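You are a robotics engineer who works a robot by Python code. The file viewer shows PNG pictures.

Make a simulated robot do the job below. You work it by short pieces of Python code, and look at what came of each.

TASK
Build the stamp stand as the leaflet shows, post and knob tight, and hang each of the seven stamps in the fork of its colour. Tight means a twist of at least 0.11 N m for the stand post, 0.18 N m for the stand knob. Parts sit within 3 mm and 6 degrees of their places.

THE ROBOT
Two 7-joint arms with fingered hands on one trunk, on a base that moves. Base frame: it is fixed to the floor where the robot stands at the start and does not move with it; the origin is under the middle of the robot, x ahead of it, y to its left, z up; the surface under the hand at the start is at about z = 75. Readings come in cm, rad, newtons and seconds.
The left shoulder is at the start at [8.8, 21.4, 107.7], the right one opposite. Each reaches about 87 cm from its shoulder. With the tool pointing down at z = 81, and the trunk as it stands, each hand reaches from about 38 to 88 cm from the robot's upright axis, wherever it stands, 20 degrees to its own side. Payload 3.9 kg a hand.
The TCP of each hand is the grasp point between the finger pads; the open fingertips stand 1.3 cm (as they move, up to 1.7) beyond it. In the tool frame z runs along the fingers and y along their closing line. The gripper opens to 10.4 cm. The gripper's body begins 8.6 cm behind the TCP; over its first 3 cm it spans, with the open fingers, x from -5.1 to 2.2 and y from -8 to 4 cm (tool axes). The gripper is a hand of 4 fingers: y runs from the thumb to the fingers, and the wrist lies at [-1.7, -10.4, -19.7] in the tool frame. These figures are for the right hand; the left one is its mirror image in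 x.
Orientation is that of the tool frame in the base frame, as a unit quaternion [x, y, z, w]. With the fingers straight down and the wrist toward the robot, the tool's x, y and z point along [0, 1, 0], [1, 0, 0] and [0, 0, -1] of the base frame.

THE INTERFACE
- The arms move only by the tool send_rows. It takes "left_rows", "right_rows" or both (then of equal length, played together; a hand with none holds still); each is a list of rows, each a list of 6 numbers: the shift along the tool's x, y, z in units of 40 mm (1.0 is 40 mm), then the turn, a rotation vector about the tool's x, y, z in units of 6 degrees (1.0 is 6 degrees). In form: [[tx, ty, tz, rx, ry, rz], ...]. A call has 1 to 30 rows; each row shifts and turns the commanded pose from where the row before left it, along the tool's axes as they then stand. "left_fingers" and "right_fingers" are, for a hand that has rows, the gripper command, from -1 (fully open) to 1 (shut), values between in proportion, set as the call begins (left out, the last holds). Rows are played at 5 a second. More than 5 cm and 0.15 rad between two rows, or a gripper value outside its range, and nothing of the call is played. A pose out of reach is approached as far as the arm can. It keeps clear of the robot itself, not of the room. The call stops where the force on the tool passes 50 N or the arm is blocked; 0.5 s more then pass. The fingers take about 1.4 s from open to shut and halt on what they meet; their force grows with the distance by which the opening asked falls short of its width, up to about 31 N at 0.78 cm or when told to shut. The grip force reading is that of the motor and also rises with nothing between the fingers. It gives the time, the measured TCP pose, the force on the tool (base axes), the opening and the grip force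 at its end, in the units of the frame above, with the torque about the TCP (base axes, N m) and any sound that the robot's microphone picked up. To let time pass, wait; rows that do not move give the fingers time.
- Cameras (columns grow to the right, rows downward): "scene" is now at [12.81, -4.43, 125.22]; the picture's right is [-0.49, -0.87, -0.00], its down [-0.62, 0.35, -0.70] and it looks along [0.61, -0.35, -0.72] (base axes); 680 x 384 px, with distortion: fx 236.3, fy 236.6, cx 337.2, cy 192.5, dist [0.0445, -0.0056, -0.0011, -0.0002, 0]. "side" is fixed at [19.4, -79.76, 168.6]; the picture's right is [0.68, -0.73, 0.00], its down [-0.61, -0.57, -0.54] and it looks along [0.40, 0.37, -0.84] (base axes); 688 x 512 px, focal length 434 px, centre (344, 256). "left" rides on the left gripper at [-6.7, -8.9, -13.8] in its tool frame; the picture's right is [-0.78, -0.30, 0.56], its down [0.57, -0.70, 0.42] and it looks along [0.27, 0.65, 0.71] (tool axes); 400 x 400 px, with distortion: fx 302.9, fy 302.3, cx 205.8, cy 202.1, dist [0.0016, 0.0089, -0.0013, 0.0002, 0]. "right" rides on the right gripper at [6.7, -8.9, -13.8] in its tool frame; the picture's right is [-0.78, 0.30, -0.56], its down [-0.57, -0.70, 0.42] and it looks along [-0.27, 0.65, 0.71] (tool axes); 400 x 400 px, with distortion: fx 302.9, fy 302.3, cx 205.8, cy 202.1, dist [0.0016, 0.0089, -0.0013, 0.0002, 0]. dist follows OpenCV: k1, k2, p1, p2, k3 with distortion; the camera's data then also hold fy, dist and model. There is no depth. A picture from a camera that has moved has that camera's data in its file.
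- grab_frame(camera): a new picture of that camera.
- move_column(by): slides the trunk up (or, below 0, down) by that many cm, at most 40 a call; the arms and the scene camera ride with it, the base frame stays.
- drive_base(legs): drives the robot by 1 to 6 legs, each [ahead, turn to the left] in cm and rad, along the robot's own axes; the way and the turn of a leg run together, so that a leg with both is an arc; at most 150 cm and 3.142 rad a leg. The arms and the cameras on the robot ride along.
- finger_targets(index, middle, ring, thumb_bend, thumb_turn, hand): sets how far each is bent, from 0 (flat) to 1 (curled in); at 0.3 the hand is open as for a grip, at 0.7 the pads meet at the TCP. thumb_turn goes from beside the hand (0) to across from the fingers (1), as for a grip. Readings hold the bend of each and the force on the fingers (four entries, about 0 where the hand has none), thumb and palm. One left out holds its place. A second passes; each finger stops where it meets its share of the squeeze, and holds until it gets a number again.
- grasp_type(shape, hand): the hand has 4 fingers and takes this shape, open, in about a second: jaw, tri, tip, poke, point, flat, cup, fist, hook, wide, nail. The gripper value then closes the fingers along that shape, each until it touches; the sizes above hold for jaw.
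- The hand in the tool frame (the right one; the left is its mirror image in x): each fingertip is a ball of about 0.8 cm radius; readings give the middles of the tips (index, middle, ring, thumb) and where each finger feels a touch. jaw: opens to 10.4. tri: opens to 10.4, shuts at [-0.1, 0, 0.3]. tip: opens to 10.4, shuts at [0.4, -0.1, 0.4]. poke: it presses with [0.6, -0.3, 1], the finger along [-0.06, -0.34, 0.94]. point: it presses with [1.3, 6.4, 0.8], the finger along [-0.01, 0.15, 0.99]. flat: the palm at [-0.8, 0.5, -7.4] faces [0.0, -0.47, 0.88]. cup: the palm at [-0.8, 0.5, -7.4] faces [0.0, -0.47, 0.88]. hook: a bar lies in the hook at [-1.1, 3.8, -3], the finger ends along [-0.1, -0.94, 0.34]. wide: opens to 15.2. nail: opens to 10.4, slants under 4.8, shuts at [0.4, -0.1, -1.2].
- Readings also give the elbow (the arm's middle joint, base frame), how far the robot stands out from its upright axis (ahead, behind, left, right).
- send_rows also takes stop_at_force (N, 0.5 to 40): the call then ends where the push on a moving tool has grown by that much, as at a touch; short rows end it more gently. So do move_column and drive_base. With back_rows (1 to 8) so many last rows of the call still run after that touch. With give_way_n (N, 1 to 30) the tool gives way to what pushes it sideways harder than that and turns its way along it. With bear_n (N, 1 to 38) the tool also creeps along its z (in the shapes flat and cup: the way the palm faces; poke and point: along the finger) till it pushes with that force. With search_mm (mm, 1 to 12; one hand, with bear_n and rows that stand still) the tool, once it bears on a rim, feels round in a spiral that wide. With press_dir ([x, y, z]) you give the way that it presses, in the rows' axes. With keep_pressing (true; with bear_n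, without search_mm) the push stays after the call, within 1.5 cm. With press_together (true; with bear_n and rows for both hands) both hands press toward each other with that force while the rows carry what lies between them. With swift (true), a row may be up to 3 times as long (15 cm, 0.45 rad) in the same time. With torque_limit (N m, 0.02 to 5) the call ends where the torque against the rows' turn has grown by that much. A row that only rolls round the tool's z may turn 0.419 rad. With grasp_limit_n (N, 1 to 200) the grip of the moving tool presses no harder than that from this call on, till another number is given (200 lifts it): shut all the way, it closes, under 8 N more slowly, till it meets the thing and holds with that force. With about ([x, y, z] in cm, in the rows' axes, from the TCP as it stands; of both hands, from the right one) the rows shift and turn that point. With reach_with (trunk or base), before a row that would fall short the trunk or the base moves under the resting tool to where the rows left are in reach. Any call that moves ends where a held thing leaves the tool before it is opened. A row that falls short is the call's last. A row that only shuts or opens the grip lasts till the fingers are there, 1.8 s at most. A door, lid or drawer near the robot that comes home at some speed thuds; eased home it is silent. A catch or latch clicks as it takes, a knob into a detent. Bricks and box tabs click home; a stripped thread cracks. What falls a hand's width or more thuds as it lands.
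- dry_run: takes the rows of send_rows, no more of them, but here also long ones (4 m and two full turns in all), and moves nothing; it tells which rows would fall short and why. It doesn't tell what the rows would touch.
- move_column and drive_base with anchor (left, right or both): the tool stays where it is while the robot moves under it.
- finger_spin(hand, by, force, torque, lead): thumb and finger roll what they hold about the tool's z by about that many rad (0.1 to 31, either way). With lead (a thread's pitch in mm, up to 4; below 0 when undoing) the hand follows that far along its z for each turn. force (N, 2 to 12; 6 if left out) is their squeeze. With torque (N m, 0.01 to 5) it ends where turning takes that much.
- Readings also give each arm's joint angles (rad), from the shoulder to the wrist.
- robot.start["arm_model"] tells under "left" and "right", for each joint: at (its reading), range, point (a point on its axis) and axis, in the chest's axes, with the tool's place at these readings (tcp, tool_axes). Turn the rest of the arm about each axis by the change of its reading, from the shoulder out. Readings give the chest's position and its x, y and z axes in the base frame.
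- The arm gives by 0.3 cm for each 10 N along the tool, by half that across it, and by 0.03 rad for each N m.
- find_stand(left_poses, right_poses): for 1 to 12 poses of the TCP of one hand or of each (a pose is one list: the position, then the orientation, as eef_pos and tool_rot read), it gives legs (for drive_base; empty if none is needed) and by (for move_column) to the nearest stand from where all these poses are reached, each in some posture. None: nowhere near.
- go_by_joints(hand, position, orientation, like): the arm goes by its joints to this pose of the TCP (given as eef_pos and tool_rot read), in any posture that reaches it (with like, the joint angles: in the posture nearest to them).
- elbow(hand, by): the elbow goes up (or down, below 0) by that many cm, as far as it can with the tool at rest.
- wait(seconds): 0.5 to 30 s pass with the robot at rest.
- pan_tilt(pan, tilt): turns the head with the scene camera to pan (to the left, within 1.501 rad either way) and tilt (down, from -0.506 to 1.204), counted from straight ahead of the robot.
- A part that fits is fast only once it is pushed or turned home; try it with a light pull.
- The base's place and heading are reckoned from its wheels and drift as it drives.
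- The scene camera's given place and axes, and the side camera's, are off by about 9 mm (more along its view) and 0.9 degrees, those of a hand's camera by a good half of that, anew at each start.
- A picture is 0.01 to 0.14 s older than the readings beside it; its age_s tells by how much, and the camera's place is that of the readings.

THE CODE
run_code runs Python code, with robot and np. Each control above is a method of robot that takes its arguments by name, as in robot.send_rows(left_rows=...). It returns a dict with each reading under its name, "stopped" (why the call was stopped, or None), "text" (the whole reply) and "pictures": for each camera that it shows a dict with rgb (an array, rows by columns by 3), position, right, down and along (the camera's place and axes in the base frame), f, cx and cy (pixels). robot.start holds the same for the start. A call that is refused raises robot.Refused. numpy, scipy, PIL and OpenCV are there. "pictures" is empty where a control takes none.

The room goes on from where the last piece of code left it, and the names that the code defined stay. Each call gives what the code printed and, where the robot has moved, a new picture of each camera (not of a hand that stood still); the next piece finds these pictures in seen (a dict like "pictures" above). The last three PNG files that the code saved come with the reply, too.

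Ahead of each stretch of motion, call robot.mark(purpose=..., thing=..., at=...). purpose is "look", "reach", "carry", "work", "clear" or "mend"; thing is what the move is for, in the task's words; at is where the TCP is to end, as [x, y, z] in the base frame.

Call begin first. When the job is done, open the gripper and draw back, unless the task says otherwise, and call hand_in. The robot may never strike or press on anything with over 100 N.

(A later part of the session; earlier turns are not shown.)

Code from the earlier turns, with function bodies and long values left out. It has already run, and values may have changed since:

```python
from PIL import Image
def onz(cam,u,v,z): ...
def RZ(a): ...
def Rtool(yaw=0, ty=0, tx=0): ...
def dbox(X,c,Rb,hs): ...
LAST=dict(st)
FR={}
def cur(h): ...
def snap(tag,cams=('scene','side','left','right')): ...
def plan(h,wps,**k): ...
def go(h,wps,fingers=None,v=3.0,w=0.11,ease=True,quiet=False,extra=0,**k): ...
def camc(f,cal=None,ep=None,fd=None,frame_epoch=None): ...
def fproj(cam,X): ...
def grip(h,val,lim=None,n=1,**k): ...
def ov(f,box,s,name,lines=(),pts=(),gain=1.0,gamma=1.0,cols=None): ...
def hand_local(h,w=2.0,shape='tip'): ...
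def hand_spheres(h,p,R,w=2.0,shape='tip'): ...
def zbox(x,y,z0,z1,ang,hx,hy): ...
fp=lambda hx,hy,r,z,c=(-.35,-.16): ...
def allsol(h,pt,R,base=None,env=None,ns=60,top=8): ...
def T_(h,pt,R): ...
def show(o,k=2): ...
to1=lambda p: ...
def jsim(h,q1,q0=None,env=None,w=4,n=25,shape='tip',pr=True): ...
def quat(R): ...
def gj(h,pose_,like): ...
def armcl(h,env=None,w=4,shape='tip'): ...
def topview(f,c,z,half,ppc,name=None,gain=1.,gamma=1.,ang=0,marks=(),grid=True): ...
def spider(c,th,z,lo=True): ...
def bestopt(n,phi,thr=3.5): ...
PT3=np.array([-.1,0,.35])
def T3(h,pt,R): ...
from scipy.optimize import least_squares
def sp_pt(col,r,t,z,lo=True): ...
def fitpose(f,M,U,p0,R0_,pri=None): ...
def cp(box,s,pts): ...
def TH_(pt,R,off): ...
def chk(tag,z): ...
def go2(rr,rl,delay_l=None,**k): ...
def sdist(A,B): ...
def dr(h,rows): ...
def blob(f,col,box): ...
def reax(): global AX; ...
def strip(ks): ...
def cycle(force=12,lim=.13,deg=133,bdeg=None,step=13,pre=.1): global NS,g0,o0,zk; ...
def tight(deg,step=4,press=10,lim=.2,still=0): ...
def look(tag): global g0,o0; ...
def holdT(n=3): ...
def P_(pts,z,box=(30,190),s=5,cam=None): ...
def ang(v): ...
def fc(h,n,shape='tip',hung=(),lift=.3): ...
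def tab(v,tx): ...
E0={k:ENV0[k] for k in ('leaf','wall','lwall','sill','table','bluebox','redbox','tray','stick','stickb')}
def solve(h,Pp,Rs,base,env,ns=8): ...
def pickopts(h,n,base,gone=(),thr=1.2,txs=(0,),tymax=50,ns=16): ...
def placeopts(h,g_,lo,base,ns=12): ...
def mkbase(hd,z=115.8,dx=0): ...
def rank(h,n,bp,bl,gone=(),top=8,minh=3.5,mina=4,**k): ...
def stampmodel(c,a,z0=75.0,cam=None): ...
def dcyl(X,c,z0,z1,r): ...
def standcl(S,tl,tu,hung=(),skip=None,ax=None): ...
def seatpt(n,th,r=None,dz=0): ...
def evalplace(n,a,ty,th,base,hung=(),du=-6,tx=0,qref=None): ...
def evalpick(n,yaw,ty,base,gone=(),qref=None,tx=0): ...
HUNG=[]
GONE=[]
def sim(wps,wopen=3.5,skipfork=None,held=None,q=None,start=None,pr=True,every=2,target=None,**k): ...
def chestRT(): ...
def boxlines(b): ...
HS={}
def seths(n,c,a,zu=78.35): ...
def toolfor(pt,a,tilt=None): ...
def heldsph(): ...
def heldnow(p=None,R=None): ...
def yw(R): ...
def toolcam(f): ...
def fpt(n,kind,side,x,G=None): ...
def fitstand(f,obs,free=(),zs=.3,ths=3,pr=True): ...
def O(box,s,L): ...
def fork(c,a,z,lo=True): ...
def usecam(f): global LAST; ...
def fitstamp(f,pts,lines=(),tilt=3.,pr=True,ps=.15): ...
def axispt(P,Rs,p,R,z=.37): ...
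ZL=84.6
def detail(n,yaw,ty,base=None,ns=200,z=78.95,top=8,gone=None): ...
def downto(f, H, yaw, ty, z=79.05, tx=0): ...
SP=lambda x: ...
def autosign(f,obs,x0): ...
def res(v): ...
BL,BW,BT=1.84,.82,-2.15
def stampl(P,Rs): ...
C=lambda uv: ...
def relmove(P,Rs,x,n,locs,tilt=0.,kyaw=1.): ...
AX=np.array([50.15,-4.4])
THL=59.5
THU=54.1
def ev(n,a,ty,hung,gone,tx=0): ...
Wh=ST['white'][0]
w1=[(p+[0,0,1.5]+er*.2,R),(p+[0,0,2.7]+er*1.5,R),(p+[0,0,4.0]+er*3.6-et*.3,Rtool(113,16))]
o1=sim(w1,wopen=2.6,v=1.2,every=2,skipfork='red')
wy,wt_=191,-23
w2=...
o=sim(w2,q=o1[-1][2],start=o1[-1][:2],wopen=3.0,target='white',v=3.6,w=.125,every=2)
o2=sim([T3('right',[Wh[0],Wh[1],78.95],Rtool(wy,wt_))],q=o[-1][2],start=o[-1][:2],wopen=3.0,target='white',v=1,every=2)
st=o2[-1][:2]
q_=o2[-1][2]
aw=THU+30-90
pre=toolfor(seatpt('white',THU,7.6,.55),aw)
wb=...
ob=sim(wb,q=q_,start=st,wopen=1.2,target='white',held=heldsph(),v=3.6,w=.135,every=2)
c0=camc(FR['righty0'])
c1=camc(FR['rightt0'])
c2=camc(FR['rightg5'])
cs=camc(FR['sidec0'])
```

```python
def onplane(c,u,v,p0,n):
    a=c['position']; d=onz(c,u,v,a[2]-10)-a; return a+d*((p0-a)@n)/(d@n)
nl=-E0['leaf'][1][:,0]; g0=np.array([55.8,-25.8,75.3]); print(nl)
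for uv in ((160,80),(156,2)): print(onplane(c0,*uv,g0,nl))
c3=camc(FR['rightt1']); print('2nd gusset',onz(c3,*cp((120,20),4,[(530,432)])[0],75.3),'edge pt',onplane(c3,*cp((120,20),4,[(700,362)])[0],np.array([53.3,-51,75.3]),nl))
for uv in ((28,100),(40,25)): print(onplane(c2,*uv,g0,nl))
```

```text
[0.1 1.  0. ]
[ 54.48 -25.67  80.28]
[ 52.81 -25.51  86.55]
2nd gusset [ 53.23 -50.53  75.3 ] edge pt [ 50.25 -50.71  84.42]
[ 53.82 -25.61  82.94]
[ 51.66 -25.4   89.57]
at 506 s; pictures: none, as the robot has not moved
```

```python
ul=np.array([.995,-.0975])
for gi,g in enumerate((np.array([55.8,-25.75]),np.array([53.3,-50.7]))):
    for k in range(7):
        z0=75+3*k; rear=-.285*(z0-75.3); front=-17.5+.56*(z0-75.3); m_=g+ul*(rear+front)/2
        E0['gus%d_%d'%(gi,k)]=zbox(m_[0],m_[1],z0,z0+3,-5.6,(rear-front)/2,.25)
for ty in (-24,-12,0,6,12):
    for a in (60,72,84,96): ev('white',a,ty,HUNG,GONE)
print()
for ty in (-8,0,8):
    for a in (62,74,86): ev('orange',a,ty,HUNG+['white'],GONE+['white'])
print()
for ty in (-22,-15,-8):
    for a in (270,285,300): ev('black',a,ty,HUNG+['white','orange'],GONE+['white','orange'])
```

```text
white a  84 ty -24 | place yaw 168 st 1.5 env 3.0 arm 10.0 | pick   6 hand -1.7 leaf    arm   6.6 | pick 186 hand  1.8 leaf    arm   6.3
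white a  96 ty -24 | place yaw 180 st 1.3 env 6.0 arm 11.9 | pick  18 hand -2.0 leaf    arm   7.3 | pick 198 hand  2.3 leaf    arm   5.3
white a  60 ty -12 | place yaw 144 st 0.8 env 3.8 arm 10.3 | pick 162 hand  0.1 leaf    arm   5.4 | pick 342 hand -1.9 leaf    arm   5.4
white a  72 ty -12 | place yaw 156 st 1.3 env 4.4 arm 11.8 | pick 174 hand  0.5 leaf    arm   4.3 | pick 354 hand -1.3 leaf    arm   6.1
white a  84 ty -12 | place yaw 168 st 1.7 env 6.2 arm 13.5 | pick   6 hand -0.9 leaf    arm   6.8 | pick 186 hand  1.0 leaf    arm   3.2
white a  96 ty -12 | place yaw 180 st 1.3 env 8.6 arm 15.2 | pick  18 hand -1.0 leaf    arm   7.5 | pick 198 hand  1.0 leaf    arm   2.2
white a  60 ty   0 | place yaw 144 st 1.2 env 6.7 arm 13.3 | pick 162 hand -1.3 leaf    arm   3.2 | pick 342 hand  0.7 leaf    arm   6.6
white a  72 ty   0 | place yaw 156 st 1.7 env 7.8 arm 15.0 | pick 174 hand -1.4 leaf    arm   2.2 | pick 354 hand  1.2 leaf    arm   7.3
white a  84 ty   0 | place yaw 168 st 1.7 env 9.6 arm 16.5 | pick   6 hand  1.2 leaf    arm   7.9 | pick 186 hand -1.2 leaf    arm   1.3
white a  96 ty   0 | place yaw 180 st 1.3 env 11.6 arm 15.9 | pick  18 hand  1.1 leaf    arm   8.5 | pick 198 hand -1.4 leaf    arm   0.4
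white a  60 ty   6 | place yaw 144 st 1.4 env 8.2 arm 14.8 | pick 162 hand -0.9 leaf    arm   2.7 | pick 342 hand  1.6 leaf    arm   7.5
white a  72 ty   6 | place yaw 156 st 1.8 env 9.5 arm 15.5 | pick 174 hand -1.7 leaf    arm   1.9 | pick 354 hand  2.3 tray    arm   8.2
white a  84 ty   6 | place yaw 168 st 1.7 env 11.3 arm 16.2 | pick   6 hand  2.3 tray    arm   8.8 | pick 186 hand -1.7 leaf    arm   0.9
white a  96 ty   6 | place yaw 180 st 1.3 env 13.2 arm 13.2 | pick  18 hand  2.2 leaf    arm   9.4 | pick 198 hand -1.9 leaf    arm  -0.5
white a  60 ty  12 | place yaw 144 st 1.4 env 9.6 arm 15.7 | pick 162 hand -1.1 leaf    arm   2.8 | pick 342 hand  1.6 tray    arm   8.5
white a  72 ty  12 | place yaw 156 st 1.8 env 11.1 arm 15.7 | pick 174 hand -1.5 leaf    arm   1.9 | pick 354 hand  1.9 tray    arm   9.2
white a  84 ty  12 | place yaw 168 st 1.7 env 12.9 arm 12.8 | pick   6 hand  1.8 tray    arm   9.9 | pick 186 hand -1.7 leaf    arm   0.4
white a  96 ty  12 | place yaw 180 st 1.3 env 14.7 arm -99.0 | pick  18 hand  2.1 tray    arm  10.2 | pick 198 hand -1.9 leaf    arm  -1.4

orange a  62 ty  -8 | place yaw 266 st 1.0 env 5.9 arm 16.7 | pick 161 hand  1.9 tray    arm   6.8 | pick 341 hand -2.3 leaf    arm  -2.1
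orange a  74 ty  -8 | place yaw 278 st 1.6 env 6.0 arm 15.0 | pick 173 hand  1.4 tray    arm   6.3 | pick 353 hand -2.7 leaf    arm  -0.5
orange a  86 ty  -8 | place yaw 290 st 1.6 env 6.3 arm 17.4 | pick   5 hand -1.2 leaf    arm   1.4 | pick 185 hand  0.8 tray    arm   6.4
orange a  62 ty   0 | place yaw 266 st 1.3 env 6.1 arm 16.7 | pick 161 hand  2.0 tray    arm   6.3 | pick 341 hand -2.2 leaf    arm   0.0
orange a  74 ty   0 | place yaw 278 st 1.8 env 6.1 arm 17.4 | pick 173 hand  1.5 tray    arm   6.4 | pick 353 hand -2.2 leaf    arm   1.9
orange a  86 ty   0 | place yaw 290 st 1.6 env 6.3 arm 17.1 | pick   5 hand -1.0 leaf    arm   3.7 | pick 185 hand  0.9 tray    arm   7.0
orange a  62 ty   8 | place yaw 266 st 1.5 env 6.4 arm 17.5 | pick 161 hand  2.0 tray    arm   5.9 | pick 341 hand -2.7 leaf    arm   2.5
orange a  74 ty   8 | place yaw 278 st 1.9 env 6.2 arm 16.0 | pick 173 hand  1.5 tray    arm   6.6 | pick 353 hand -1.7 leaf    arm   4.4
orange a  86 ty   8 | place yaw 290 st 1.6 env 6.3 arm 12.7 | pick   5 hand -0.3 leaf    arm   6.2 | pick 185 hand  1.1 tray    arm   7.0

black a 270 ty -22 | place yaw 234 st 1.4 env 3.8 arm 9.5 | pick  80 hand  2.0 leaf    arm   2.1 | pick 260 hand  5.6 sill    arm   4.8
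black a 285 ty -22 | place yaw 249 st 1.9 env 4.3 arm 13.7 | pick  95 hand  4.6 gus1_2  arm   5.0 | pick 275 hand  7.1 gus1_0  arm   4.9
black a 300 ty -22 | place yaw 264 st 1.6 env 4.5 arm 15.7 | pick 110 hand  4.2 gus1_1  arm   7.8 | pick 290 hand  6.6 gus1_0  arm   6.9
black a 270 ty -15 | place yaw 234 st 1.4 env 3.8 arm 13.8 | pick  80 hand  2.7 leaf    arm   3.9 | pick 260 hand  7.5 gus1_1  arm   4.6
black a 285 ty -15 | place yaw 249 st 1.6 env 4.2 arm 13.4 | pick  95 hand  5.3 gus1_1  arm   6.5 | pick 275 hand  7.1 gus1_0  arm   6.8
black a 300 ty -15 | place yaw 264 st 1.6 env 4.4 arm 16.5 | pick 110 hand  4.5 gus1_1  arm   7.9 | pick 290 hand  4.7 leaf    arm   4.8
black a 270 ty  -8 | place yaw 234 st 1.0 env 3.8 arm 13.8 | pick  80 hand  3.2 leaf    arm   5.9 | pick 260 hand  7.0 gus1_1  arm   6.6
black a 285 ty  -8 | place yaw 249 st 1.2 env 4.2 arm 15.5 | pick  95 hand  5.7 gus1_1  arm   7.4 | pick 275 hand  5.2 leaf    arm   5.3
black a 300 ty  -8 | place yaw 264 st 1.4 env 4.3 arm 16.7 | pick 110 hand  4.9 gus1_1  arm   7.1 | pick 290 hand  2.5 leaf    arm   2.6
at 506 s; pictures: none, as the robot has not moved
```

```python
wy,wt_=193,-24
w2=[(np.array([61,-6,95.]),Rtool(116,9)),(np.array([62.3,-18,100.]),Rtool(124,3)),(np.array([61.5,-40,101.]),Rtool(150,-5)),(np.array([58,-62,97.]),Rtool(178,-17)),(np.array([50,-67.3,89.]),Rtool(190,-24)),(np.array([46.3,-64.6,84.5]),Rtool(wy,-25)),T3('right',[Wh[0],Wh[1]-.25,81.8],Rtool(wy,wt_-1))]
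o=sim(w2,q=o1[-1][2],start=o1[-1][:2],wopen=3.0,target='white',v=3.6,w=.125,every=2)
o2=sim([T3('right',[Wh[0],Wh[1],78.95],Rtool(wy,wt_))],q=o[-1][2],start=o[-1][:2],wopen=3.0,target='white',v=1,pr=False)
H=hand_spheres('right',*o[-1][:2],3.0,'tri'); d_=dbox(H[:,:3],*E0['leaf'])-H[:,3]; i=d_.argmin(); print(hand_local('right',3.,'tri')[i],H[i])
```

```text
[59.3 -3.  91.1] [ 1.6   0.53 -1.92  0.95 -0.33  1.16  1.77] e0.0 arm 7.6 sill hand 7.4 leaf st 4.2 sred 
[61.1 -6.6 95.4] [ 1.66  0.7  -1.89  1.09 -0.38  1.16  1.71] e0.0 arm 6.7 sill hand 9.8 sill st 4.3 fblack 
[ 62.1 -13.   98.8] [ 1.7   0.9  -1.88  1.23 -0.43  1.23  1.6 ] e0.0 arm 6.9 sill hand 7.8 leaf st 7.9 fblack 
[ 62.3 -20.  100.2] [ 1.7   1.09 -1.87  1.34 -0.48  1.3   1.45] e0.0 arm 7.2 sill hand 4.4 leaf st 12.8 fblack 
[ 62.1 -27.1 100.7] [ 1.68  1.24 -1.87  1.38 -0.53  1.43  1.24] e0.0 arm 7.1 sill hand 4.7 leaf st 18.0 fblack 
[ 61.8 -34.4 100.9] [ 1.66  1.38 -1.88  1.39 -0.59  1.56  1.01] e0.0 arm 7.2 sill hand 5.0 leaf st 24.5 fblack 
[ 61.4 -41.6 101. ] [ 1.64  1.5  -1.89  1.36 -0.66  1.69  0.75] e0.0 arm 7.3 sill hand 5.1 leaf st 30.8 fblack 
[ 60.7 -49.4 100.3] [ 1.59  1.59 -1.91  1.28 -0.73  1.82  0.42] e0.0 arm 7.0 sill hand 4.9 leaf st 38.1 fblack 
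[ 59.5 -56.8  98.8] [ 1.54  1.65 -1.93  1.17 -0.82  1.91  0.07] e0.0 arm 6.6 sill hand 4.2 leaf st 45.3 fblack 
[ 57.9 -62.3  96.9] [ 1.48  1.68 -1.96  1.09 -0.9   1.94 -0.25] e0.0 arm 5.9 sill hand 4.0 leaf st 47.5 forange 
[ 53.5 -66.2  92.6] [ 1.39  1.75 -2.01  1.13 -0.94  1.87 -0.5 ] e0.0 arm 6.2 sill hand 5.1 leaf st 47.8 forange 
[ 48.5 -66.8  87.4] [ 1.3   1.81 -2.06  1.27 -0.96  1.73 -0.63] e0.0 arm 8.7 leaf hand 5.9 leaf st 48.2 forange 
[ 45.8 -63.5  83. ] [ 1.25  1.8  -2.1   1.41 -0.95  1.58 -0.59] e0.0 arm 5.2 leaf hand 3.0 leaf st 48.1 forange 
[ 45.6 -62.7  82.1] [ 1.24  1.79 -2.11  1.43 -0.94  1.55 -0.58] e0.0 arm 4.9 leaf hand 2.4 leaf st 48.0 forange 
26 rows; max err 0.02 minq2 0.53 arm 4.9 leaf hand 2.4 leaf stand 4.2 sred obj 99.0 
5 rows; max err 0.01 minq2 1.72 arm 4.9 leaf hand 2.5 leaf stand 47.6 forange obj 99.0 
[-3.4   2.8  -3.    0.95] [ 42.47 -61.6   86.23   0.95]
at 506 s; pictures: none, as the robot has not moved
```

```python
robot.mark(purpose='clear',thing='red stamp',at=[float(v) for v in w1[-1][0]])
r=go('right',w1,v=1.3)
snap('r8',('right',))
f=FR['rightr8']; u=fproj(camc(f),seatpt('red',THL)[None])[0].astype(int)
ov(f,np.array([u[0]-45,u[1]-45,u[0]+45,u[1]+55]),9,'a.png',gamma=.8)
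t_=robot.dry_run(right_rows=plan('right',w2,v=3.6,w=.125))['text']; print(t_[:60])
if t_.startswith('every'):
    robot.mark(purpose='reach',thing='white stamp',at=[float(v) for v in T3('right',[Wh[0],Wh[1],78.95],Rtool(wy,wt_))[0]])
    r=go('right',w2,v=3.6,w=.125,fingers=.35)
    snap('w0',('side','right'))
    f=FR['rightw0']; u=fproj(camc(f),np.r_[Wh[:2],78.][None])[0].astype(int)
    ov(f,np.array([u[0]-65,u[1]-65,u[0]+65,u[1]+65]),7,'b.png',stampl(np.r_[Wh[:2],78.35],RZ(12.2)),gamma=.9)
```

```text
right t 507.4 pos [58.75 -2.49 89.99] z [-0.256, -0.112, -0.96] yaw 113.4 F [-0.3, 0.9, -0.3] T [0.0, -0.02, 0.02] w 2.61 gf 0.2 stop None
   tips [[0.86, 1.96, 0.41], [-1.11, 1.98, 0.34], [-2.99, -0.75, -5.44], [-0.02, -2.21, 0.32]] ff [0.1, 0.0, 0.1, 0.0, 0.1, 0.0] q [1.574, 0.499, -1.92, 0.918, -0.326, 1.173, 1.78] chest [5.93, -21.19, 116.22]
every row is in reach
right fingertips at the last pose, as 
right t 513.0 pos [ 45.62 -62.65  81.95] z [-0.097, 0.411, -0.906] yaw -167.0 F [-0.7, -0.6, 0.1] T [-0.01, -0.02, -0.01] w 3.31 gf 0.1 stop None
   tips [[0.89, 2.34, 0.4], [-1.08, 2.52, 0.31], [-2.99, -0.75, -5.44], [0.01, -2.59, 0.3]] ff [0.0, 0.1, 0.0, 0.0, 0.0, 0.0] q [1.168, 1.803, -2.016, 1.436, -0.953, 1.566, -0.562] chest [5.92, -21.17, 115.75]
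at 513 s; pictures: scene, right, side, a.png, b.png
```

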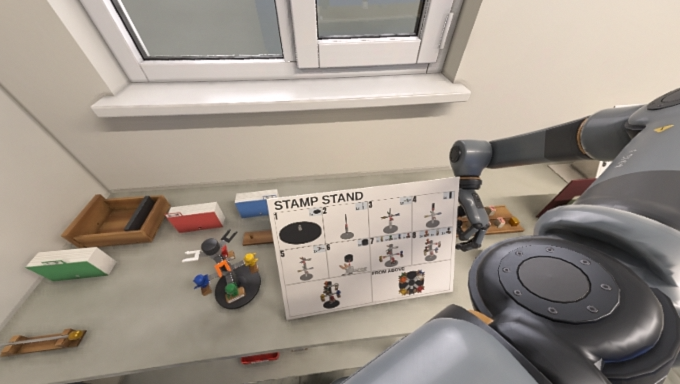

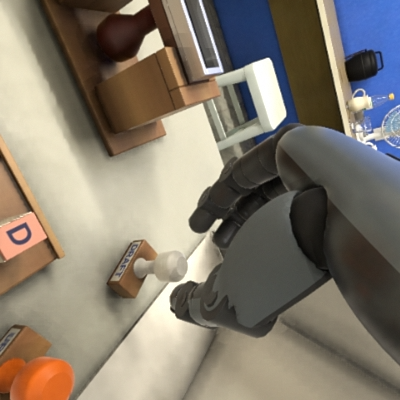

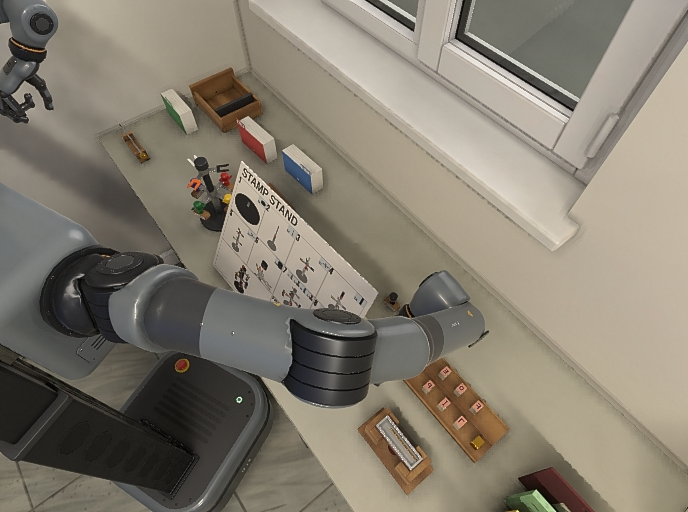

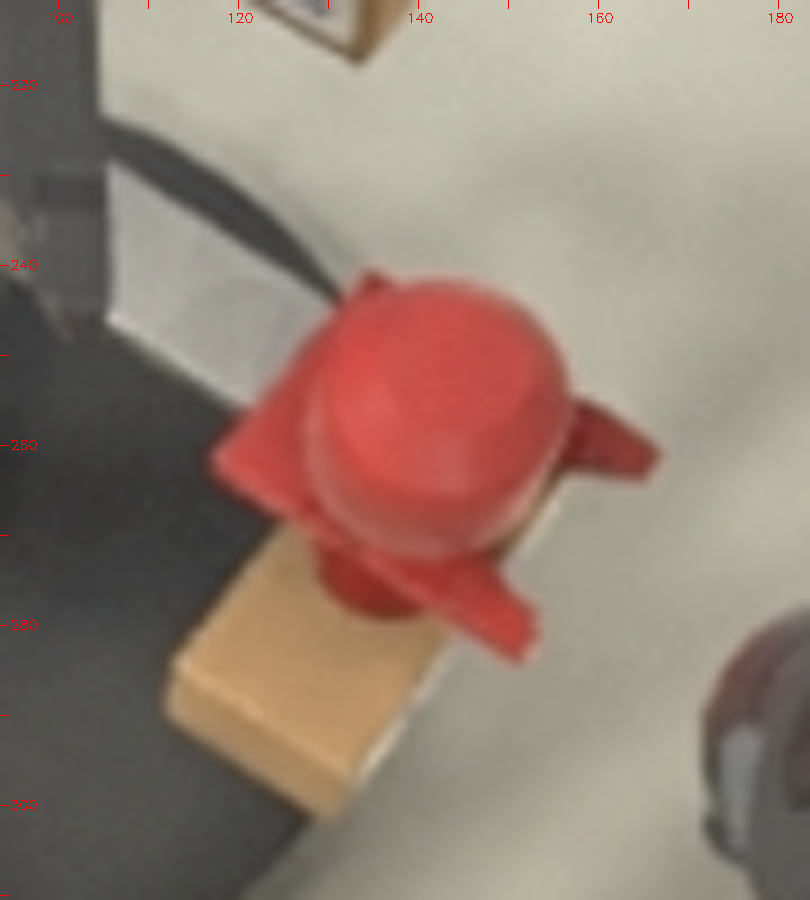

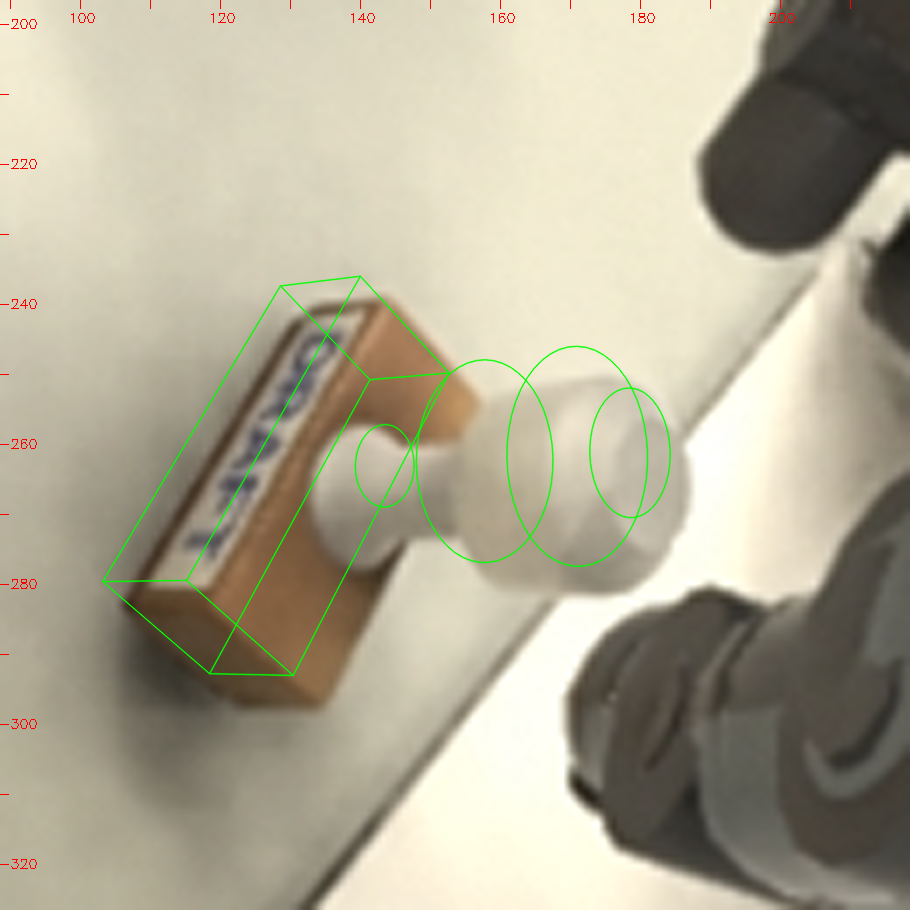

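```python
c=camc(f); box=(u[0]-65,u[1]-65); U=cp(box,7,[(385,296),(480,402),(205,607),(322,710),(121,607),(232,708),(305,310)])
def fitst(c,U,M,p0,a0,zs=.1):
    def res(v): return np.r_[(fproj(c,M@RZ(v[3]).T+v[:3])-U).ravel()/.5,(v[2]-78.35)/zs]
    s=least_squares(res,np.r_[p0[:2],78.35,a0]); print(s.x.round(2),(s.fun*.5).round(1)); return s.x
M=np.array([(-BL,-BW,BT),(-BL,BW,BT),(BL,-BW,BT),(BL,BW,BT),(BL,-BW,-3.35),(BL,BW,-3.35),(-BL,-BW,-3.35)])
v1=fitst(c,U,M,Wh,12,.01); v2=fitst(c,U,M,Wh,12,1.); print(toolcam(f)[0],cur('right')[0],Wh)
ov(f,np.array([u[0]-65,u[1]-65,u[0]+65,u[1]+65]),7,'b.png',stampl(v1[:3],RZ(v1[3])),gamma=.9)
```

```text
[ 45.52 -61.84  78.35  11.48] [-0.2  1.4 -1.4  0.   0.9  0.1 -1.  -1.   1.   0.2 -0.1 -1.1 -0.1  0.7  0.2]
[ 45.92 -62.21  78.97  11.11] [ 0.6  0.3 -0.3 -0.4  0.6  0.4 -0.8 -0.1  0.1  0.4 -0.4 -0.2  0.2 -0.4  0.3]
[ 45.64 -62.54  82.12] [ 45.62 -62.65  81.95] [ 45.56 -62.26  79.2 ]
at 513 s; pictures: b.png
```

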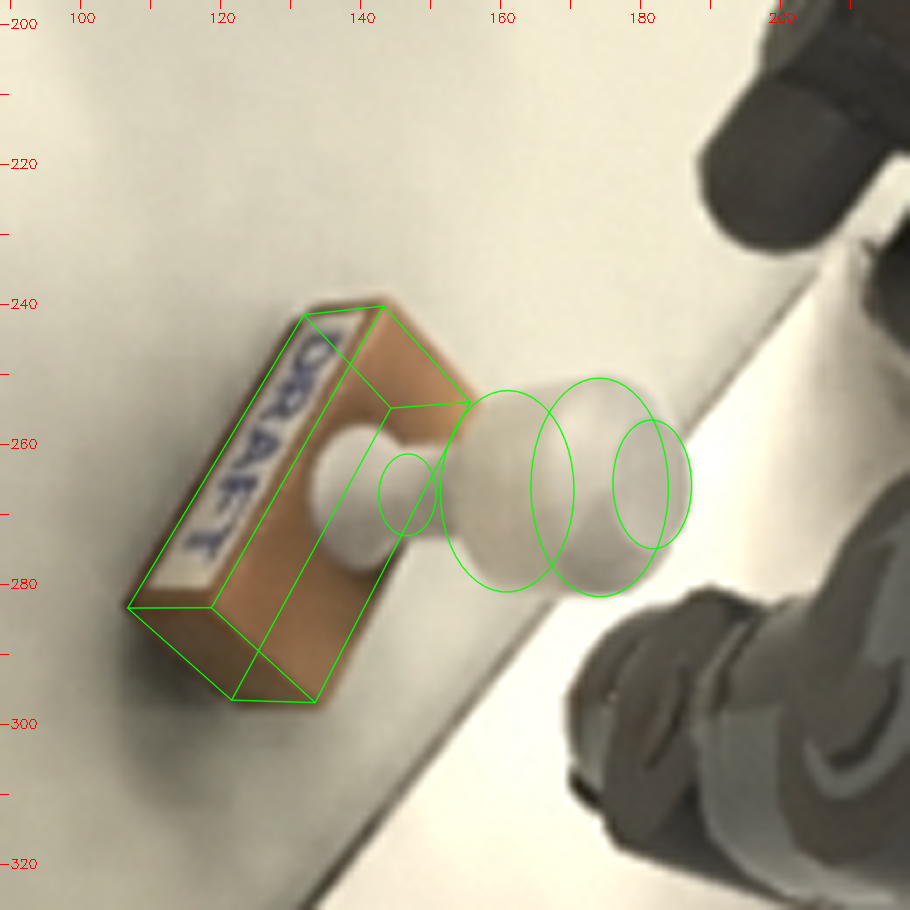

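```python
W1=v1[:3]+(v2[:3]-v1[:3])*.2; print(W1)
w2=[downto(f,W1,wy,wt_,z=79.0)]
o=sim(w2,wopen=3.2,target='white',v=1.2,pr=False)
r=go('right',w2,v=1.2,fingers=.35)
snap('w1',('right',))
f=FR['rightw1']; pc,Rc=toolcam(f)
ov(f,np.array([115,195,245,315]),7,'a.png',stampl(np.r_[W1[:2],78.35],RZ(11.5)),pts=[pc+Rc@np.array(t) for t in LAST['right_fingertips']],gamma=.9)
ov(f,np.array([115,195,245,315]),7,'b.png',gamma=.9)
print('pinch',pc+Rc@PT3)
```

```text
[ 45.6  -61.91  78.48]
5 rows; max err 0.01 minq2 1.74 arm 4.9 leaf hand 2.4 leaf stand 47.4 forange obj 99.0 
right t 514.3 pos [ 45.58 -62.35  79.34] z [-0.093, 0.401, -0.911] yaw -167.0 F [0.7, -0.1, 0.4] T [0.0, 0.01, 0.02] w 3.31 gf 0.2 stop None
   tips [[0.89, 2.34, 0.4], [-1.08, 2.52, 0.31], [-2.99, -0.75, -5.44], [0.01, -2.59, 0.3]] ff [0.1, 0.0, 0.1, 0.1, 0.1, 0.0] q [1.121, 1.742, -2.026, 1.408, -0.929, 1.499, -0.565] chest [5.93, -21.18, 115.75]
pinch [ 45.64 -62.15  78.92]
at 514 s; pictures: scene, right, side, a.png, b.png
```

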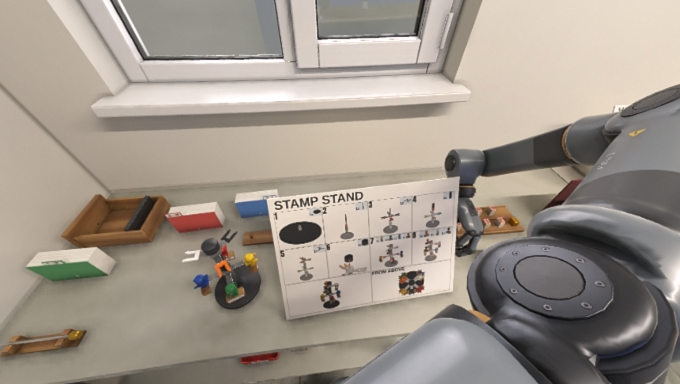

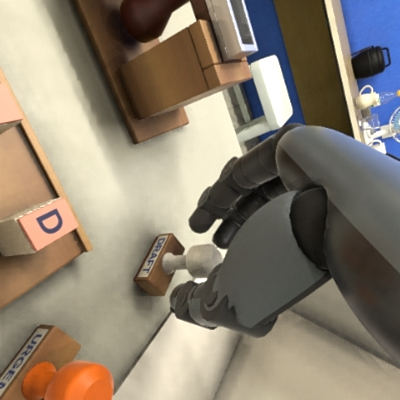

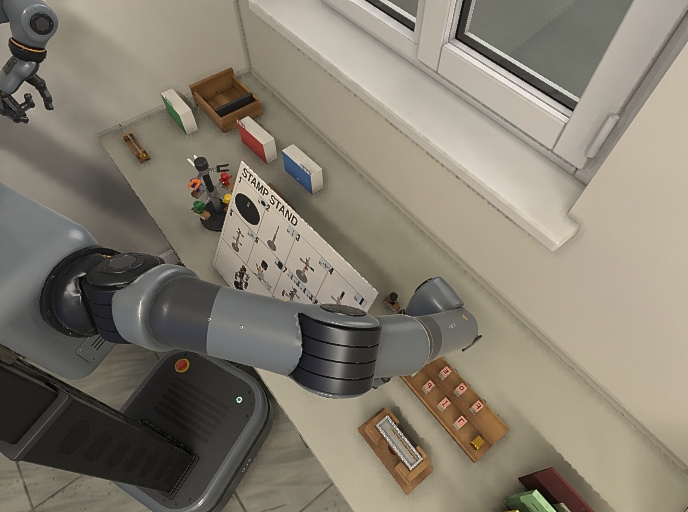

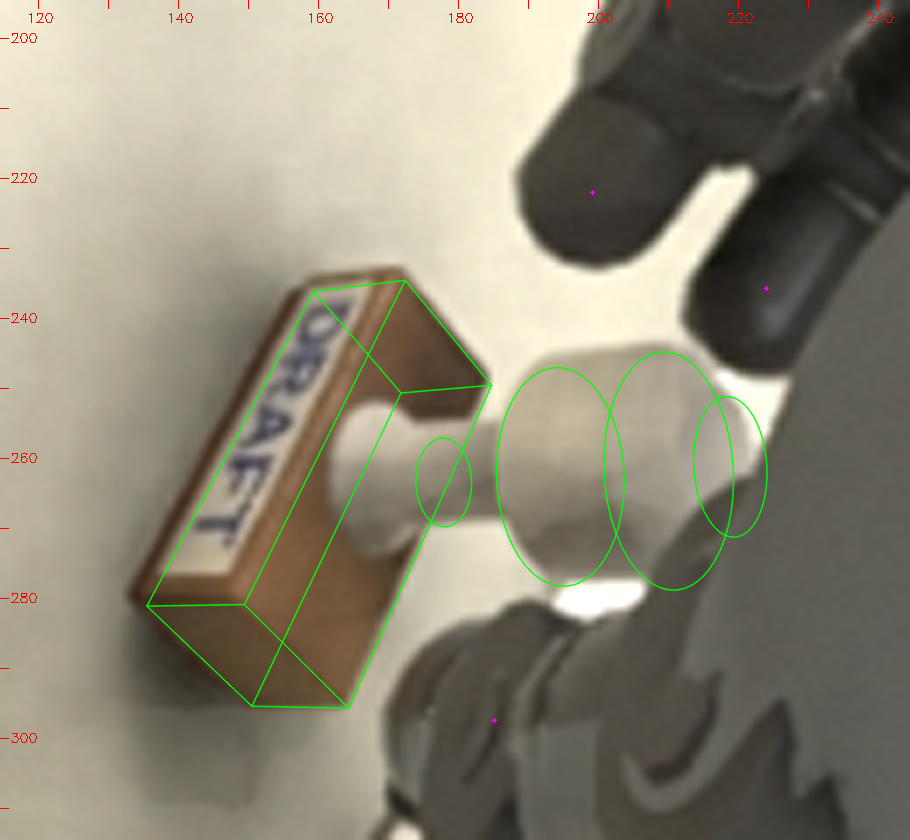

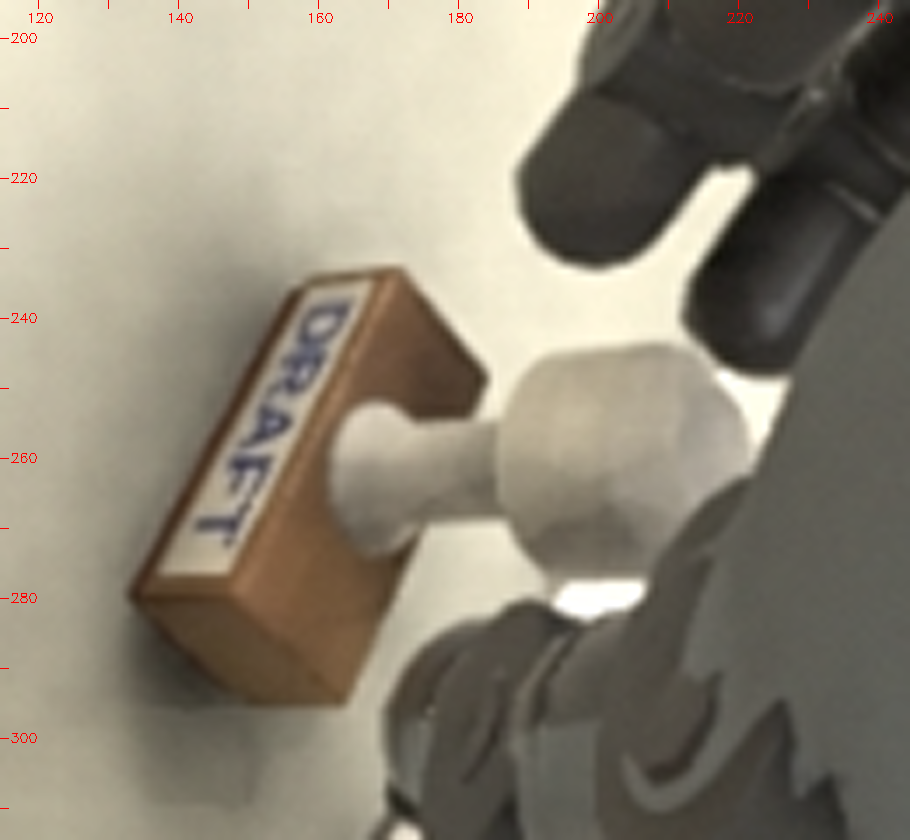

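```python
U=cp((115,195),7,[(402,268),(489,380),(231,595),(345,706),(131,594),(240,705),(302,280)])
v1=fitst(camc(f),U,M,W1,11.5,.01); print('head in tool',Rc.T@(v1[:3]+[0,0,.6]-pc))
HS['p']=Rc.T@(v1[:3]-pc); HS['R']=Rc.T@RZ(v1[3]); HS['n']='white'
if np.abs((Rc.T@(v1[:3]+[0,0,.6]-pc))[:2]-[-.1,0]).max()<.22:
    r=grip('right',1,7.5,n=6); print(LAST['right_touch'])
    snap('w2',('right',))
    f=FR['rightw2']; pc,Rc=toolcam(f); print(HS['p'],axispt(*heldnow(pc,Rc),pc,Rc))
    ov(f,np.array([115,195,245,315]),7,'a.png',stampl(*heldnow(pc,Rc)),gamma=.9)
    ov(f,np.array([115,195,245,315]),7,'b.png',gamma=.9)
```

```text
[ 45.65 -62.05  78.35  11.06] [-0.6  0.6 -0.7 -0.1  0.3  0.1 -1.  -0.7  0.7  0.5  0.2 -0.8  0.6  0.6  0.2]
head in tool [-0.2  -0.02  0.36]
right t 516.6 pos [ 45.58 -62.36  79.39] z [-0.091, 0.4, -0.912] yaw -167.1 F [-0.2, 0.1, 0.1] T [0.0, -0.04, 0.02] w 1.41 gf 5.5 stop None
   tips [[0.75, 1.61, 0.43], [-1.08, 1.42, 0.3], [-3.0, -0.57, -6.16], [-0.02, -1.47, 0.27]] ff [3.4, 1.4, 0.0, 0.1, 4.4, 0.0] q [1.121, 1.744, -2.026, 1.41, -0.929, 1.499, -0.565] chest [5.91, -21.17, 115.75]
[[0.55, 1.0, 0.4], [-0.77, 0.93, 0.23], None, [-0.01, -0.8, 0.31]]
[ 0.05 -0.03  0.91] [-0.2  -0.02  0.37]
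at 517 s; pictures: scene, right, side, a.png, b.png
```

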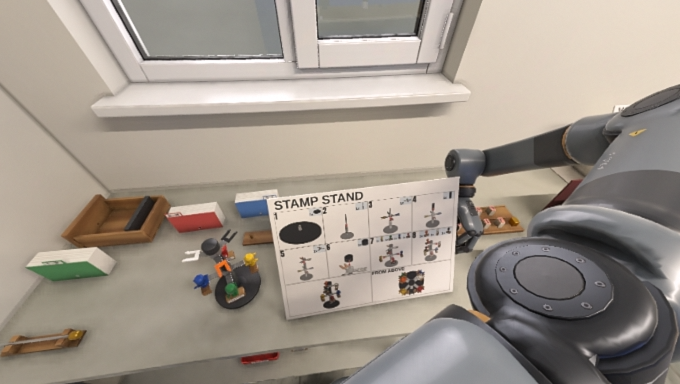

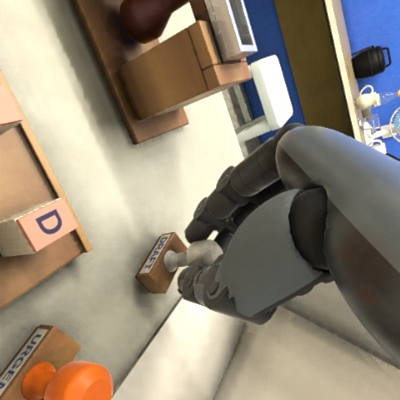

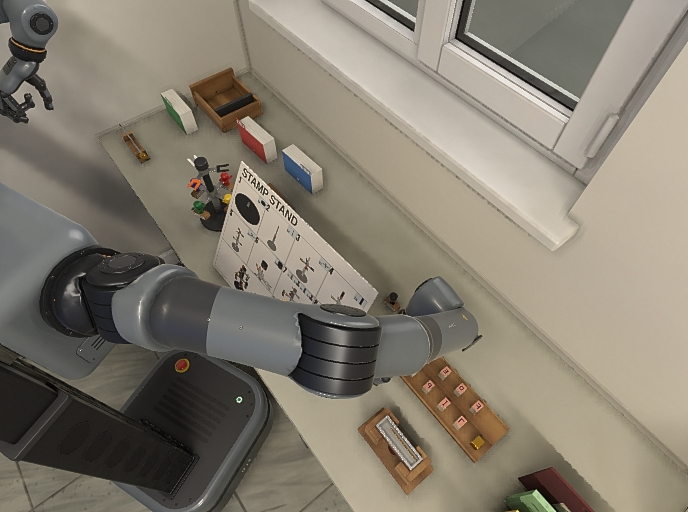

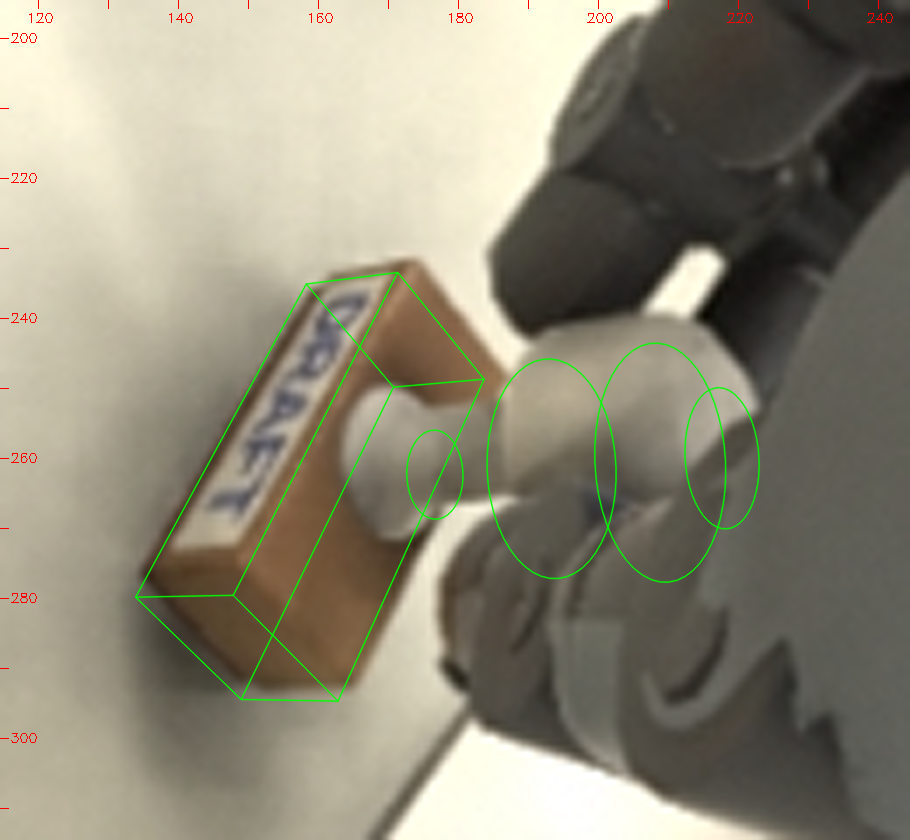

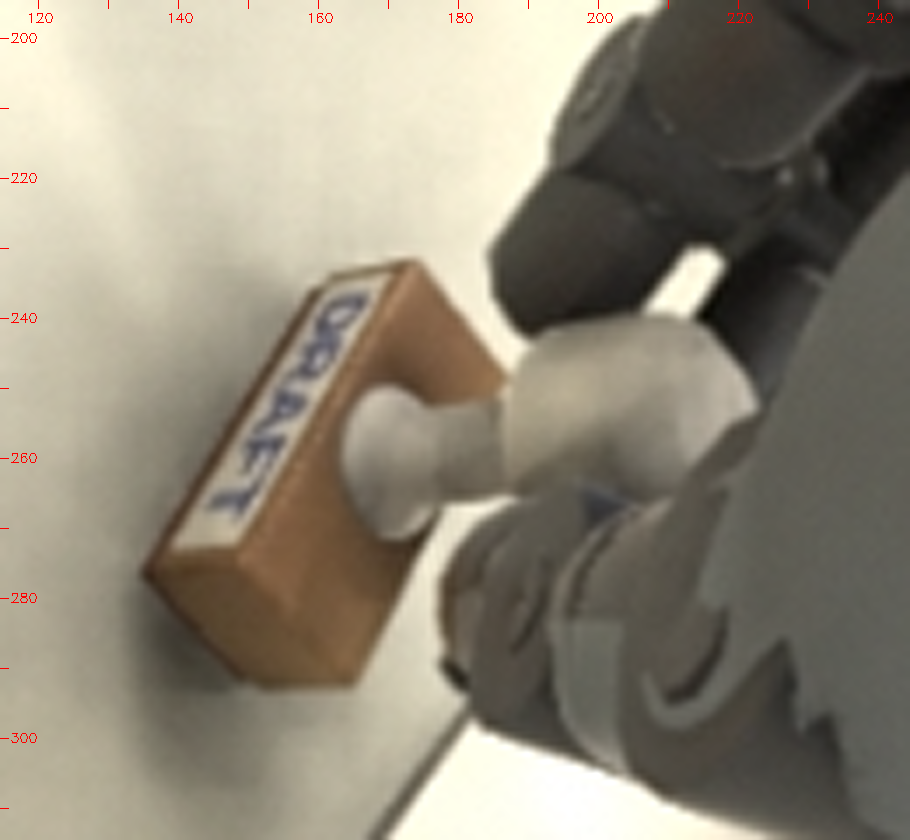

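```python
TC=(pc,Rc); C=lambda uv: cp((115,195),7,[uv])[0]
def blockpts(C,L): return [(tuple(M[i]),C(uv)) for i,uv in L]
NK=.44
P,Rs=fitstamp(f,blockpts(C,[(0,(414,260)),(1,(508,378)),(2,(235,565)),(3,(354,686)),(4,(141,572)),(5,(249,686)),(6,(325,277))])+[((0,0,-.6),C((478,450))),((0,0,1.15),C((672,432)))],ps=.2,tilt=4)
a_=np.degrees(np.arctan2(Rs[1,0],Rs[0,0])); print(P,Rs[:,2],a_,axispt(P,Rs,*TC))
ov(f,np.array([115,195,245,315]),7,'a.png',stampl(P,Rs),gamma=.9)
```

```text
dP [-0.06 -0.22  0.1 ] dR [ 3.5  1.3 -3.2] sd [0.06 0.05 0.07] [0.5 0.5 0.5] res [-0.4  0.6 -1.5 -0.9 -0.3  0.7 -3.2 -0.8  0.3  0.7  0.5 -0.1  0.3  0.3  7.6 -0.2 -3.2 -0.1]
[ 45.51 -62.19  78.55] [ 0.02 -0.06  1.  ] 7.842067237077348 [0.05 0.08 0.37]
at 517 s; pictures: a.png
```

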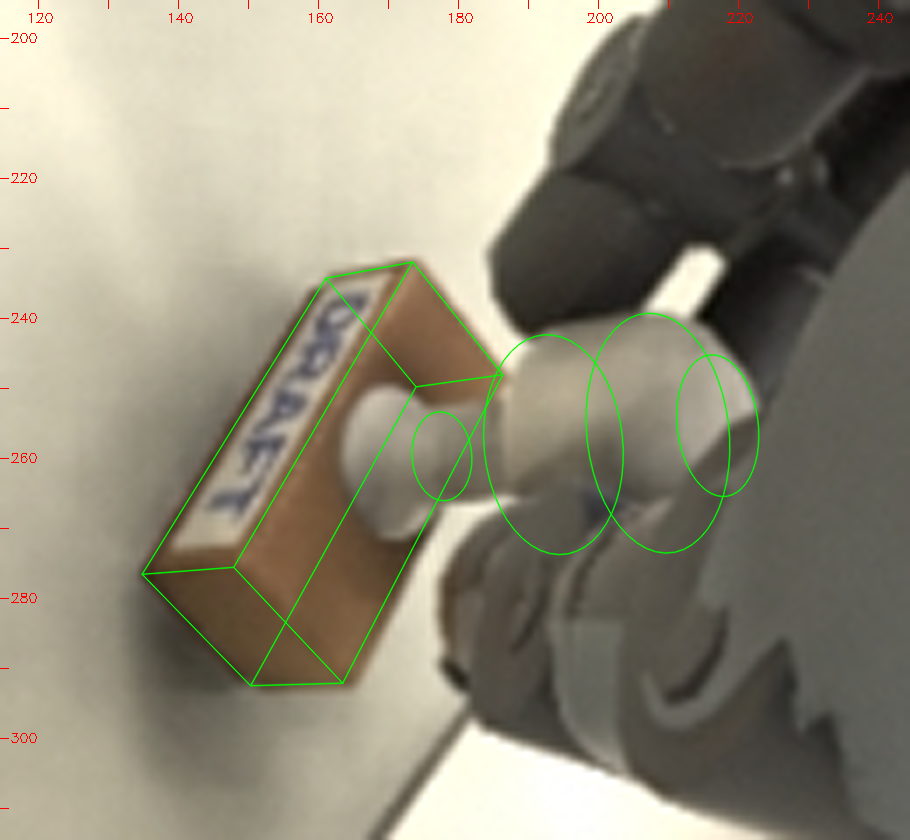

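```python
AXL=lambda C,L: [((0,0,-2),(0,0,1.5),C(uv)) for uv in L]
P,Rs=fitstamp(f,blockpts(C,[(0,(414,260)),(1,(508,378)),(2,(235,565)),(3,(354,686)),(4,(141,572)),(5,(249,686)),(6,(325,277))]),AXL(C,[(478,450),(390,461)])+[((0,0,1.75),(0,0,1.76),C((0,0)))][:0],ps=.15,tilt=4)
a_=np.degrees(np.arctan2(Rs[1,0],Rs[0,0])); print(P,Rs[:,2],a_,axispt(P,Rs,*TC))
HS['p']=Rc.T@(P-pc); HS['R']=Rc.T@Rs; GONE.append('white')
p,R=cur('right'); da=(aw-a_+90)%180-90; Rpre=RZ(da)@R; pre=(seatpt('white',THU,7.7,.6)-Rpre@HS['p'],Rpre); print(pre[0],yw(Rpre))
wb=[(p+[0,-.6,3],R),(np.array([48.2,-66.8,88.]),Rtool(wy-1,-24)),(np.array([57,-64,97.]),Rtool(182,-19)),(np.array([61,-42,104.]),Rtool(172,-9)),(np.array([60.5,-15,105.]),Rtool(170,-9)),(np.array([55.5,1.5,100.5]),Rtool(175,-18)),(np.array([51.6,4.7,95.9]),Rtool(yw(Rpre),-23)),pre]
ob=sim(wb,wopen=1.2,held=heldsph(),v=3.7,w=.135,every=3)
oc=sim([(seatpt('white',THU,4.33,.35)-Rpre@HS['p'],Rpre)],q=ob[-1][2],start=ob[-1][:2],wopen=2.7,skipfork='white',v=1,pr=False)
print(robot.dry_run(right_rows=plan('right',wb,v=3.7,w=.135)[:30])['text'][:60])
```

```text
dP [-0.06 -0.24  0.18] dR [ 3.2  0.5 -3.6] sd [0.06 0.06 0.08] [0.8 0.7 0.5] res [ 0.3  0.4 -1.2 -0.8  0.9  0.1 -2.3 -0.8  0.9  0.3  0.8  0.1  0.5  0.3 -0.4 -0.2]
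[ 45.51 -62.21  78.62] [ 0.   -0.06  1.  ] 7.417141007972748 [0.06 0.09 0.37]
[51.03  3.15 93.57] 179.62944102276882
[ 45.6 -62.5  80.6] [ 1.14  1.77 -2.02  1.43 -0.95  1.53 -0.56] e0.0 arm 5.0 leaf hand 2.5 leaf st 47.6 forange obj 4.0 tray
[ 48.5 -66.8  88.4] [ 1.24  1.84 -1.95  1.29 -1.    1.77 -0.61] e0.0 arm 8.6 leaf hand 5.8 leaf st 48.1 forange obj 5.1 tray
[ 56.4 -64.5  96.3] [ 1.41  1.71 -1.9   1.07 -0.96  1.98 -0.4 ] e0.0 arm 5.9 sill hand 4.0 leaf st 47.3 forange obj 8.6 leaf
[ 59.4 -57.4 100.8] [ 1.73  1.63 -2.12  1.15 -0.85  1.97 -0.09] e0.0 arm 7.9 wall hand 5.1 leaf st 46.7 fblack obj 7.9 leaf
[ 60.9 -45.4 103.6] [ 1.82  1.49 -2.06  1.29 -0.72  1.89  0.32] e0.0 arm 7.6 wall hand 6.7 leaf st 35.9 fblack obj 7.4 leaf
[ 61.  -34.5 104.5] [ 1.84  1.31 -2.02  1.35 -0.6   1.78  0.56] e0.0 arm 8.3 wall hand 6.1 leaf st 26.7 fblack obj 6.3 leaf
[ 60.8 -23.6 104.9] [ 1.85  1.08 -1.97  1.29 -0.49  1.68  0.72] e0.0 arm 9.5 wall hand 5.4 leaf st 18.1 fblack obj 5.0 leaf
[ 60.3 -12.9 104.9] [ 1.84  0.81 -1.92  1.12 -0.39  1.62  0.82] e0.0 arm 11.1 wall hand 5.6 leaf st 12.7 fblack obj 5.3 leaf
[ 57.4  -2.1 102.3] [ 1.81  0.56 -1.87  1.   -0.33  1.51  0.81] e0.0 arm 12.4 sill hand 12.8 leaf st 7.1 knob obj 5.2 knob
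[51.9  4.6 96.6] [ 1.73  0.43 -1.83  1.05 -0.34  1.31  0.73] e0.0 arm 11.5 leaf hand 11.2 leaf st 3.5 fwhite obj 2.4 fwhite
[51.   3.1 93.6] [ 1.67  0.49 -1.83  1.16 -0.38  1.23  0.68] e0.0 arm 8.7 leaf hand 8.1 leaf st 0.3 fwhite obj 1.2 fwhite
30 rows; max err 0.02 minq2 0.43 arm 4.7 leaf hand 2.5 leaf stand 0.3 fwhite obj 1.2 fwhite
6 rows; max err 0.02 minq2 0.50 arm 8.2 leaf hand 5.8 leaf stand 1.6 knob obj 99.0 
every row is in reach
right fingertips at the last pose, as
at 517 s; pictures: scene, side
```

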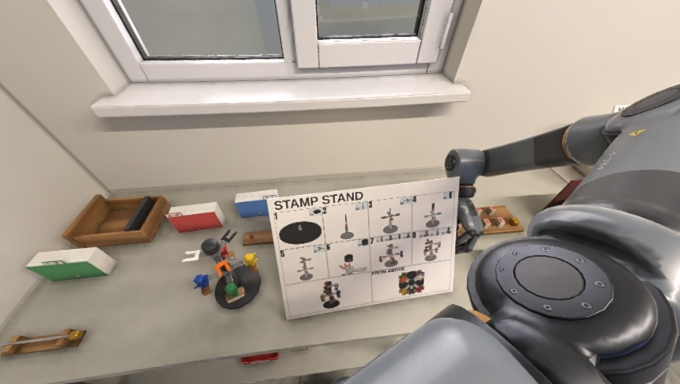

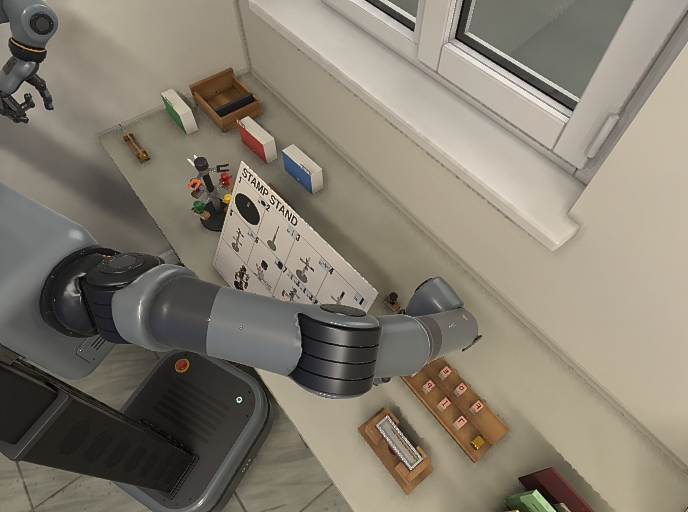

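```python
pre=(seatpt('white',THU,7.9,.85)-Rpre@HS['p'],Rpre); wb[-1]=pre; wb[-2]=(np.array([51.7,4.9,96.2]),wb[-2][1])
robot.mark(purpose='carry',thing='white stamp',at=[float(v) for v in seatpt('white',THU,4.33,.4)-Rpre@HS['p']])
r=go('right',wb,v=3.7,w=.135)
print(LAST['right_touch'])
snap('w3',('scene','side','right'))
f=FR['rightw3']; P,Rs=heldnow(*toolcam(f))
x=np.r_[AX,ZL,THL,THU]
ov(f,np.array([0,130,260,400]),4,'a.png',gamma=.9)
ov(f,np.array([0,130,260,400]),4,'b.png',SP(x)+stampl(P,Rs),gamma=.9)
u=fproj(camc(FR['scenew3']),P[None])[0].astype(int)
ov(FR['scenew3'],np.array([u[0]-30,u[1]-35,u[0]+60,u[1]+55]),11,'c.png',stampl(P,Rs)+SP(x))
```

```text
right t 523.1 pos [50.98  3.42 93.59] z [0.004, 0.409, -0.912] yaw 179.7 F [0.6, 1.0, 0.1] T [0.02, 0.01, 0.0] w 1.32 gf 6.9 stop None
   tips [[0.81, 1.57, 0.38], [-1.08, 1.42, 0.3], [-3.0, -0.43, -6.43], [-0.02, -1.47, 0.27]] ff [4.4, 1.3, 0.1, 0.0, 5.5, 0.1] q [1.588, 0.49, -1.686, 1.127, -0.525, 1.274, 0.756] chest [5.87, -21.23, 115.58]
[[0.59, 1.01, 0.41], [-0.72, 0.89, 0.17], None, [0.03, -0.83, 0.33]]
at 523 s; pictures: scene, right, side, a.png, b.png, c.png
```

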